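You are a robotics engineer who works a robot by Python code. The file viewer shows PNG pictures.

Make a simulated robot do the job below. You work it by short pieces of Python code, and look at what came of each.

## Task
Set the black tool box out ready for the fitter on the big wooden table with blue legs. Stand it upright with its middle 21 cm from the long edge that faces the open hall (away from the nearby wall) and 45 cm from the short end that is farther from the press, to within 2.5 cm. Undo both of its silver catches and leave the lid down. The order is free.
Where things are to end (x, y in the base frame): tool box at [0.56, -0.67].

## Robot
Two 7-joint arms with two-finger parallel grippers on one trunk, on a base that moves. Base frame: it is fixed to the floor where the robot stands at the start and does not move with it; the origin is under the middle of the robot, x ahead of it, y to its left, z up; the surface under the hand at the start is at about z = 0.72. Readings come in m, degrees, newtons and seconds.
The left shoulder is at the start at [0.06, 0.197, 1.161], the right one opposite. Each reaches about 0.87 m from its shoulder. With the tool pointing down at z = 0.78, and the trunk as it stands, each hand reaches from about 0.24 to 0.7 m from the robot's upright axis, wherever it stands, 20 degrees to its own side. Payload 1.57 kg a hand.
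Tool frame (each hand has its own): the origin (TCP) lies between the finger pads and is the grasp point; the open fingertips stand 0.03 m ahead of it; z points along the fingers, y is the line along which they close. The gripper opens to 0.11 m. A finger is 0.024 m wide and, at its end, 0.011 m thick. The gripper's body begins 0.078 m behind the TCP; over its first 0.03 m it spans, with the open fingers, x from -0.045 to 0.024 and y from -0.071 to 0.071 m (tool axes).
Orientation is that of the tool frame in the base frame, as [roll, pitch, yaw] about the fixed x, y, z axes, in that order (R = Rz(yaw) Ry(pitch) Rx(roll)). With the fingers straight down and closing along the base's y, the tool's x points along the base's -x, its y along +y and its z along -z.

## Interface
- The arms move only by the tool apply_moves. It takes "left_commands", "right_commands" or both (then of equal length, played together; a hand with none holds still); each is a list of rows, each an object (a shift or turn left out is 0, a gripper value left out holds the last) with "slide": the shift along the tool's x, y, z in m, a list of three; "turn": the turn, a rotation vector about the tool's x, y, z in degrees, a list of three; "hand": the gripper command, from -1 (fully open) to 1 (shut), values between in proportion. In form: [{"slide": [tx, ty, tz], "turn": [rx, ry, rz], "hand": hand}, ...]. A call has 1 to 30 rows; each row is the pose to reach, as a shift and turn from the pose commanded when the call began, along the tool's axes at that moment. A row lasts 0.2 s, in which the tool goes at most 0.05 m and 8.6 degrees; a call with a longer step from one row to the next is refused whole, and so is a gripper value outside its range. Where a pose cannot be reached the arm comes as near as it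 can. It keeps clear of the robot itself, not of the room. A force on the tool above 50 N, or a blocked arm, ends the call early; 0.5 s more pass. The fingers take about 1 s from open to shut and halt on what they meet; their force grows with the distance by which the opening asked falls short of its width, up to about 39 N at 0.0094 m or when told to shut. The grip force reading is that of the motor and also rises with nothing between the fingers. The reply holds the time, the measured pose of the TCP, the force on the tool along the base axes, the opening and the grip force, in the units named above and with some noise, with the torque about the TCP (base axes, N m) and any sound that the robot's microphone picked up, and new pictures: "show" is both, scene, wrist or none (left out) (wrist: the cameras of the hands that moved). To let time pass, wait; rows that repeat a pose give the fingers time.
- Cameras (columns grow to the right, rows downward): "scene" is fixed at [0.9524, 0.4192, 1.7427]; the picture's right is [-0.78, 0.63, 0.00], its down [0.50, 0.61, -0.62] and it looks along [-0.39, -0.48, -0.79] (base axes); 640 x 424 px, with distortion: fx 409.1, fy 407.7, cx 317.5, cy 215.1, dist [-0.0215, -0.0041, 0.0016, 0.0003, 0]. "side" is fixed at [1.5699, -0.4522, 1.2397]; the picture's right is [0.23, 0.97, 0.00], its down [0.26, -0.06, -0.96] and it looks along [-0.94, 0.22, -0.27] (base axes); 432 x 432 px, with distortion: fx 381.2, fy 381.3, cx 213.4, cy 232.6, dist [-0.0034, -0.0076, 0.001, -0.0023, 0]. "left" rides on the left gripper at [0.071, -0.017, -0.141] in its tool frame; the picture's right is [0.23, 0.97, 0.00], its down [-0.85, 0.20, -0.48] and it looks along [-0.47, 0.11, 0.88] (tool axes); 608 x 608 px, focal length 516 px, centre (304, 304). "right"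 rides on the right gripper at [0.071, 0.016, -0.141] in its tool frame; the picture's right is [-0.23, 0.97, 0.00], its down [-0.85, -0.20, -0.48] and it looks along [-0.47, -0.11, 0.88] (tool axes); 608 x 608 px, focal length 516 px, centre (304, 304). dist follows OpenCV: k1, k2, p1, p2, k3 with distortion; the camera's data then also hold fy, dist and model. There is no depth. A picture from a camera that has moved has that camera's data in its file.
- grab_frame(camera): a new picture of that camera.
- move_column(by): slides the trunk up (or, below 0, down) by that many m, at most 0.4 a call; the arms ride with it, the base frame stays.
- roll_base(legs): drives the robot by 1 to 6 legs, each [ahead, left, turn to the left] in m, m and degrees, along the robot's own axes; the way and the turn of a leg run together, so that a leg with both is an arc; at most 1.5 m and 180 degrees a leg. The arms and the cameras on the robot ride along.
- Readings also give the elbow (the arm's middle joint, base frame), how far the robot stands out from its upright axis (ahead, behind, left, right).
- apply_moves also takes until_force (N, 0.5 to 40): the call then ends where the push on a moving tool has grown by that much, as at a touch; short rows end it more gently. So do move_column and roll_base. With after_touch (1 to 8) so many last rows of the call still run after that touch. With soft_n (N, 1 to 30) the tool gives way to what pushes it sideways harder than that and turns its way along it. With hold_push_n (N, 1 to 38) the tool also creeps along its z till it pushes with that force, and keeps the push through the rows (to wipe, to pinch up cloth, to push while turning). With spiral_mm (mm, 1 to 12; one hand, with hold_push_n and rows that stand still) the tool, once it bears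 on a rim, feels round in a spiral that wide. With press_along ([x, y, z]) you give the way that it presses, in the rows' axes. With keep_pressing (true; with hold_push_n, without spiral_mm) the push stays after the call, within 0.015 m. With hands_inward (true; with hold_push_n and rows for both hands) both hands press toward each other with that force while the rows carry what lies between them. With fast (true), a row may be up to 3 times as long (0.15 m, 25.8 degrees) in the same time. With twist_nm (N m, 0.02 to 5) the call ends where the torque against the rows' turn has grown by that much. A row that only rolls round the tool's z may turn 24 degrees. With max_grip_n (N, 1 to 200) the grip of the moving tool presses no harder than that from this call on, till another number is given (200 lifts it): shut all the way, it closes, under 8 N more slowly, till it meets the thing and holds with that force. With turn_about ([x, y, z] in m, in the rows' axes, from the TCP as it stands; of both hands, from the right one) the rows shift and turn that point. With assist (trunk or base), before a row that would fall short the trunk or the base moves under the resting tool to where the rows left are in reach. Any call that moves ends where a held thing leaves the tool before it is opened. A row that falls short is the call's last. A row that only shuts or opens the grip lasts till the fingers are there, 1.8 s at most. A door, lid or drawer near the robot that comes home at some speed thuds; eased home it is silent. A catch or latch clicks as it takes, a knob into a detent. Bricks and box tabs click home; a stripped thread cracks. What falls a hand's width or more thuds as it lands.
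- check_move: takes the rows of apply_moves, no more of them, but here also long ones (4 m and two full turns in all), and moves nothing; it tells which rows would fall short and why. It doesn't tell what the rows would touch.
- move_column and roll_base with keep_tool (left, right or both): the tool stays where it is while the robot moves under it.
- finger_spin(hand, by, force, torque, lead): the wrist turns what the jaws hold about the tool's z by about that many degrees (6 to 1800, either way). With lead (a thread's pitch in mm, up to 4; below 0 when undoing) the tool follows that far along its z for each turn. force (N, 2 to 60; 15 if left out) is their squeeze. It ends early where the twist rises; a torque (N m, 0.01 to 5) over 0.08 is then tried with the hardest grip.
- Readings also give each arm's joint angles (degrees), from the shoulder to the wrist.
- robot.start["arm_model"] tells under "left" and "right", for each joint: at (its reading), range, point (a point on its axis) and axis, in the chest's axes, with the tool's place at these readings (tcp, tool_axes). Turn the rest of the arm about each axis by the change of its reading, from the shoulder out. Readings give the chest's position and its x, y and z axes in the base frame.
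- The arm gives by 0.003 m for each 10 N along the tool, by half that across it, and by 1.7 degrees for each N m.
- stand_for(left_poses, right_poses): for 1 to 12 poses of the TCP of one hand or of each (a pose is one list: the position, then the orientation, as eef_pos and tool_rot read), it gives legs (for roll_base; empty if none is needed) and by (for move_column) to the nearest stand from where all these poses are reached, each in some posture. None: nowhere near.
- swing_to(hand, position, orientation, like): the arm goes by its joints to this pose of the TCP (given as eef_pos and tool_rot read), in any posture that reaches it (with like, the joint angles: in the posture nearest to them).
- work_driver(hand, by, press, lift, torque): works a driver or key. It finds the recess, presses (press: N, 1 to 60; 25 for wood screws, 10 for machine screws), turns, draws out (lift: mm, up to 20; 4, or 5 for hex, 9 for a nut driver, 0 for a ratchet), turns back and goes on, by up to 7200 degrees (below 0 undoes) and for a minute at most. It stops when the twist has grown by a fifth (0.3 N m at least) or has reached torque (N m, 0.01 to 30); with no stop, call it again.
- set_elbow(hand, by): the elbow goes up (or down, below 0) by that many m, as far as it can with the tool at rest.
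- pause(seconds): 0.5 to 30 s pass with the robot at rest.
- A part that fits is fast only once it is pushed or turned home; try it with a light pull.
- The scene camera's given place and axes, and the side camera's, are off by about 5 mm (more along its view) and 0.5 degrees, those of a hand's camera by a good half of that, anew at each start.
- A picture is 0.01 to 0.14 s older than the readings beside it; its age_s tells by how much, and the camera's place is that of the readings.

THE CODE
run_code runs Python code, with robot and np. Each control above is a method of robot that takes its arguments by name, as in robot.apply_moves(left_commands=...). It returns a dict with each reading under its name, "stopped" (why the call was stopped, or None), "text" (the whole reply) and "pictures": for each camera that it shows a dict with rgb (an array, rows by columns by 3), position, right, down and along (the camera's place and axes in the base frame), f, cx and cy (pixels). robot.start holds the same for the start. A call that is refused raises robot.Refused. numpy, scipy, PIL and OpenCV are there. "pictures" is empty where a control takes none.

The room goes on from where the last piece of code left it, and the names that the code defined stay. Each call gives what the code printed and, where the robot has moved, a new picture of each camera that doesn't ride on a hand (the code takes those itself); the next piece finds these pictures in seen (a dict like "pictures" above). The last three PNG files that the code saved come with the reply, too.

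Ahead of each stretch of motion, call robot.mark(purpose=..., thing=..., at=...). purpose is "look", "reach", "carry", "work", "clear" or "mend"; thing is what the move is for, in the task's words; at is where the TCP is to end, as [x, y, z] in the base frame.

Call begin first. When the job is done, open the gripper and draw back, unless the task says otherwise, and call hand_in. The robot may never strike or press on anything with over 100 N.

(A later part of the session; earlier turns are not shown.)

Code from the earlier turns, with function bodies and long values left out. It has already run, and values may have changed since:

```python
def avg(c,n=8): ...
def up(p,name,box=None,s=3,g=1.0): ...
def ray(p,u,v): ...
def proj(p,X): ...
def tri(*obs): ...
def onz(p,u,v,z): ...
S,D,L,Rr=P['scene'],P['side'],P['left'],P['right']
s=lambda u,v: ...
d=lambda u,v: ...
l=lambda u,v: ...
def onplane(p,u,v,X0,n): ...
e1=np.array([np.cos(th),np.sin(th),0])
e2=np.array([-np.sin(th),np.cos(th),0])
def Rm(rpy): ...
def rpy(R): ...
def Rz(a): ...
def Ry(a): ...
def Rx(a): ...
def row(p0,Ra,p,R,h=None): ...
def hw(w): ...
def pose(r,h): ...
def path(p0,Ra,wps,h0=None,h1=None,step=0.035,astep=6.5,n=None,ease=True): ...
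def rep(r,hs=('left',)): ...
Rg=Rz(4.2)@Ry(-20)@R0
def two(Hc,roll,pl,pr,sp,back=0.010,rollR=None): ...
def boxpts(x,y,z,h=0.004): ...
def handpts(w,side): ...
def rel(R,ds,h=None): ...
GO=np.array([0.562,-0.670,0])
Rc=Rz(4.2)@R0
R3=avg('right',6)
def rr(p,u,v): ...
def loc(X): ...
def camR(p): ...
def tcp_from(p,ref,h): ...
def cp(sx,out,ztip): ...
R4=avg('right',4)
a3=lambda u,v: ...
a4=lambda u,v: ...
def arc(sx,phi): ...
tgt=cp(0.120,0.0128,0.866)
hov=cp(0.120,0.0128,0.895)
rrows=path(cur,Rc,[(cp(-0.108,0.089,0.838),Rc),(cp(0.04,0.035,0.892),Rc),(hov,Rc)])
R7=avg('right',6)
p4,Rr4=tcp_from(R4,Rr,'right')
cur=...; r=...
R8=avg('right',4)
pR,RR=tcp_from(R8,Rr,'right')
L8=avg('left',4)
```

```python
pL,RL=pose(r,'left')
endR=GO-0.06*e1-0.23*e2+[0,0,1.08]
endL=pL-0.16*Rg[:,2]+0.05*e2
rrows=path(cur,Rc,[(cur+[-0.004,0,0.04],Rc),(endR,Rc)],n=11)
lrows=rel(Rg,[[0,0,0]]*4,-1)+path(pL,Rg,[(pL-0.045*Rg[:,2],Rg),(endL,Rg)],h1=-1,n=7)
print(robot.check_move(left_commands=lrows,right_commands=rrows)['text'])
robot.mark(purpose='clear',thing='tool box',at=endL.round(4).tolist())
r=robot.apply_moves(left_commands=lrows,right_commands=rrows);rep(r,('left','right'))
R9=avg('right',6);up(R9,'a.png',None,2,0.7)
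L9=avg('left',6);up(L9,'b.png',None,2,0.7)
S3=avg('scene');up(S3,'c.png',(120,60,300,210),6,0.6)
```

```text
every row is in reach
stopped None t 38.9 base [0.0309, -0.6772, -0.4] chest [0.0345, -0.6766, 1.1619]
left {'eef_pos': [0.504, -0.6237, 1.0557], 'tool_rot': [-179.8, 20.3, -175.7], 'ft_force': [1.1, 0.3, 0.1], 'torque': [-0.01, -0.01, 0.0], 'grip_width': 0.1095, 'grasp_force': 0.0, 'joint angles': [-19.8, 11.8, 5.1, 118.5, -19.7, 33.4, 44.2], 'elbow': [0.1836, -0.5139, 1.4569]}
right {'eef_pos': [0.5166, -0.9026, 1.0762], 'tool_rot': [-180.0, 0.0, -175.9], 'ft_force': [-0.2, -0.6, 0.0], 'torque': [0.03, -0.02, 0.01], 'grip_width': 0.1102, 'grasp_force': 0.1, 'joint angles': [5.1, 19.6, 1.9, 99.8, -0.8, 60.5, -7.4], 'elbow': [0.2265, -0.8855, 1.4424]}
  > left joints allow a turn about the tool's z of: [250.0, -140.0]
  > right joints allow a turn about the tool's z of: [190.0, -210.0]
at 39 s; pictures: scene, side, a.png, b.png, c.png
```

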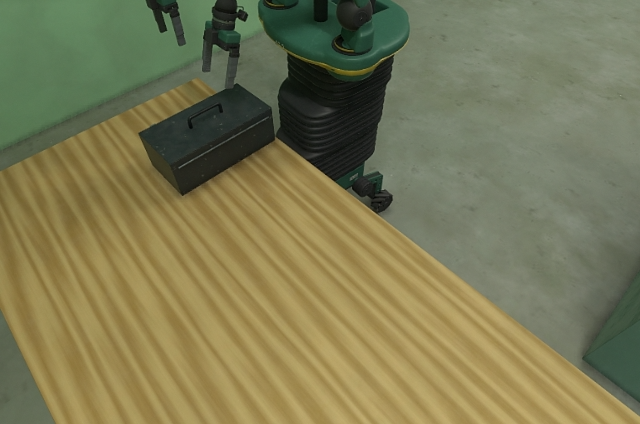

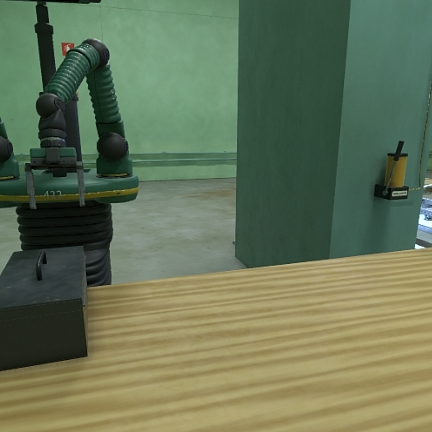

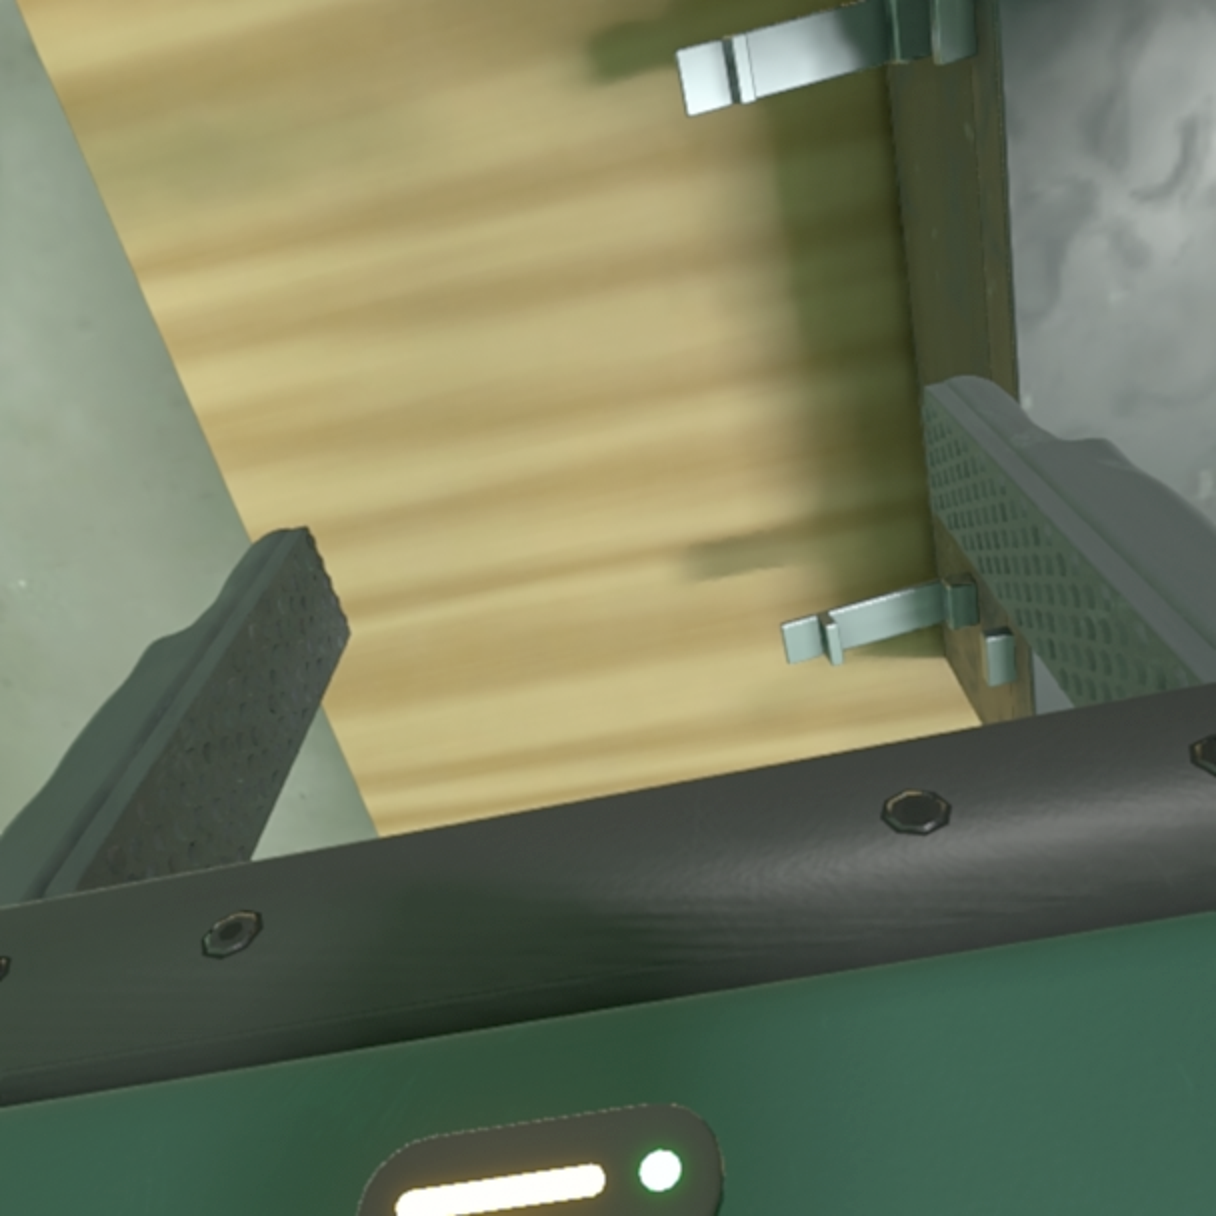

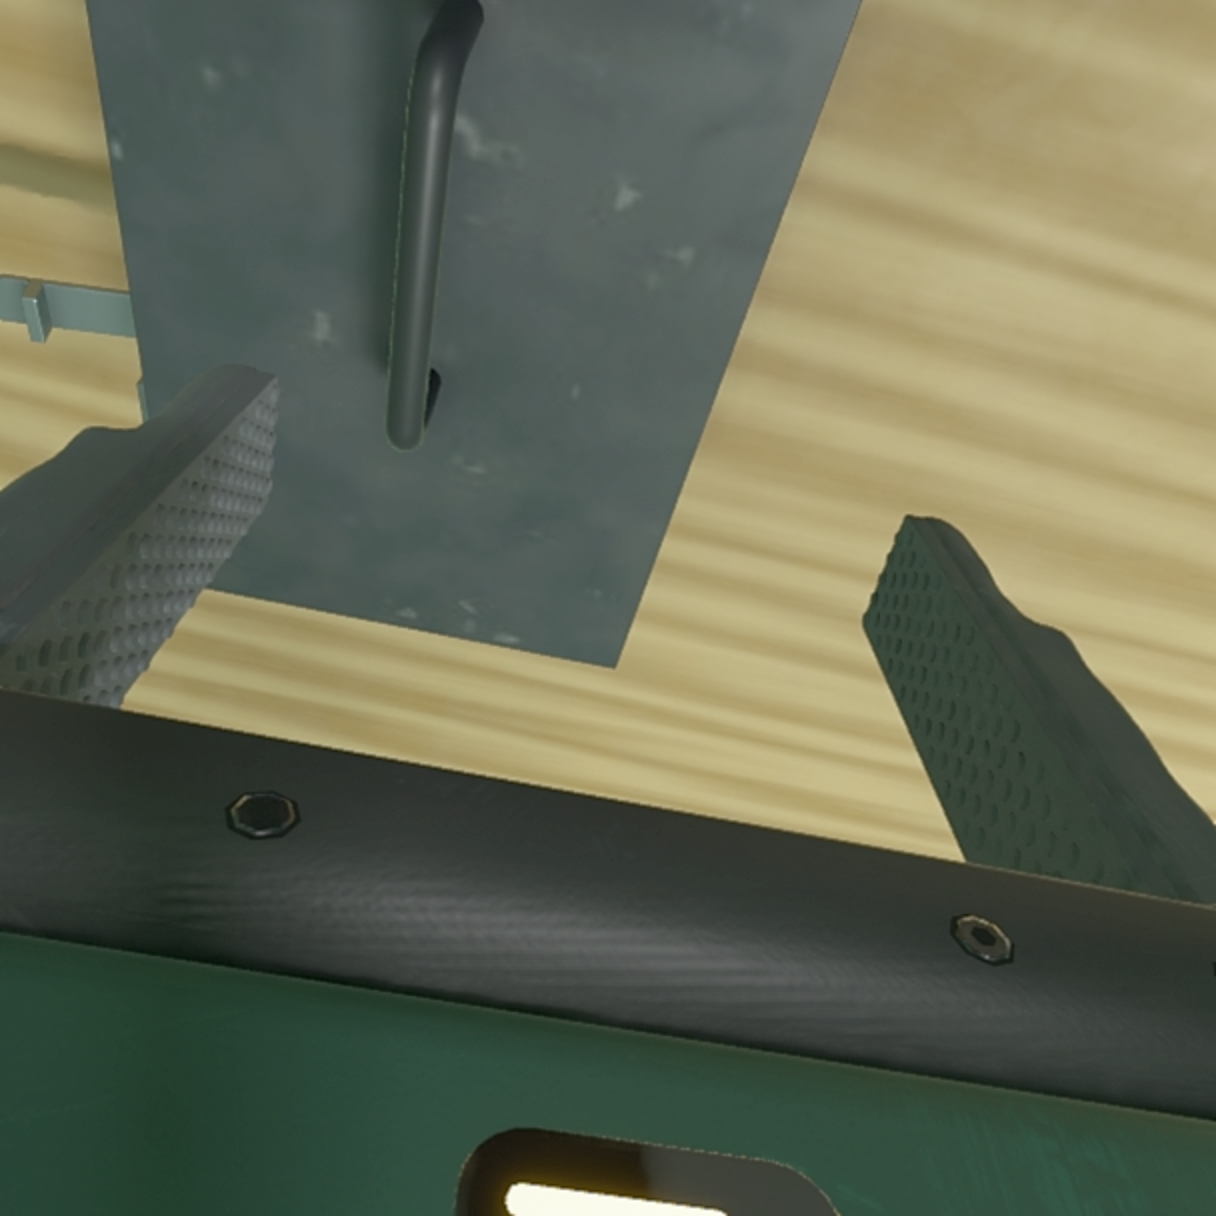

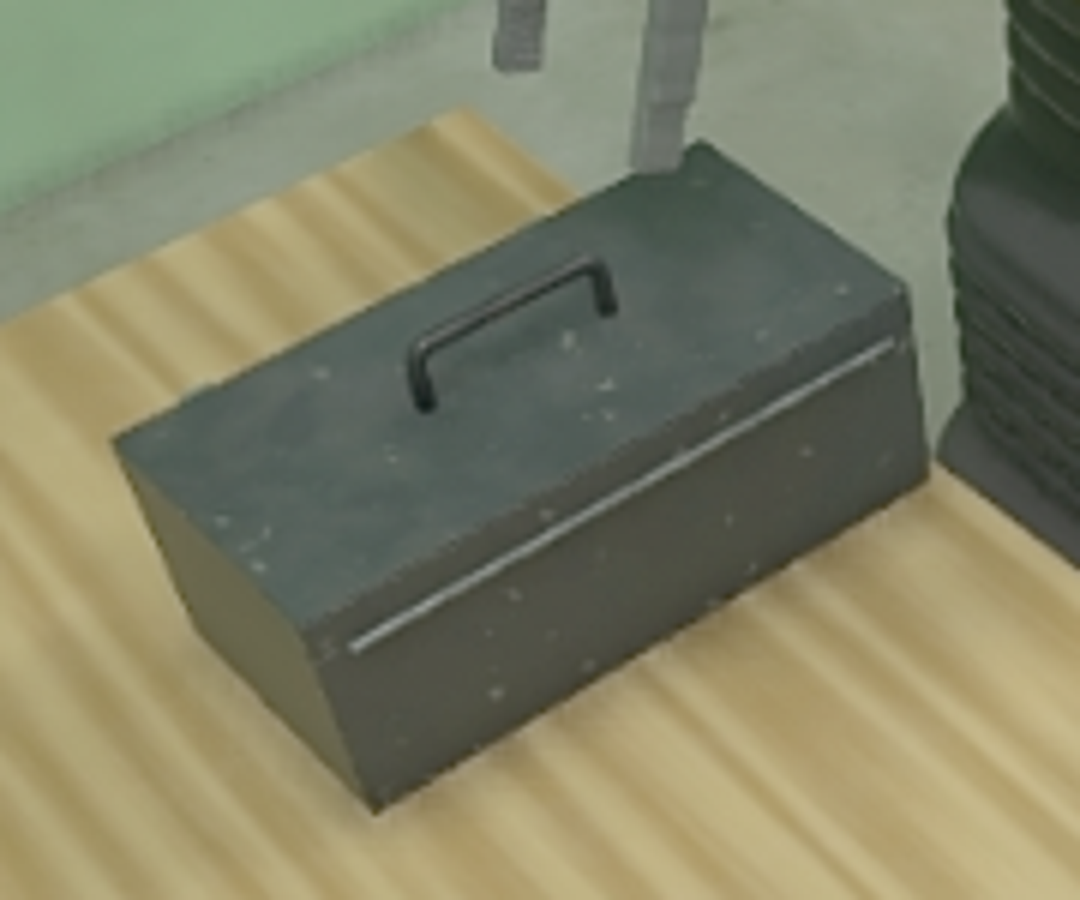

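```python
s3=lambda u,v,z:onz(S3,120+u/6,60+v/6,z)
mid=np.mean([s3(*q,0.867) for q in ((110,440),(702,139),(907,285),(305,629))],0);cor=s3(460,106,0.72)
print('scene: from long edge',(mid-cor)@e1,'from short end',(mid-cor)@e2)
bc=onz(*rr(R9,945,657),0.72);m=bc-0.199*e1+0.099*e2
print('hand cam: middle',m,'from short end',(m-onz(*rr(R9,252,540),0.72))@e2,'from long edge',(m-onz(*rr(R3,545,0),0.72))@e1)
```

```text
scene: from long edge 0.21242163463155064 from short end 0.4523073040151574
hand cam: middle [ 0.56378384 -0.66904027  0.72      ] from short end 0.4491179586802602 from long edge 0.2133743698036359
at 39 s; pictures: none, as the robot has not moved
```

Request:
hand_in()

```text
Handed in.
```

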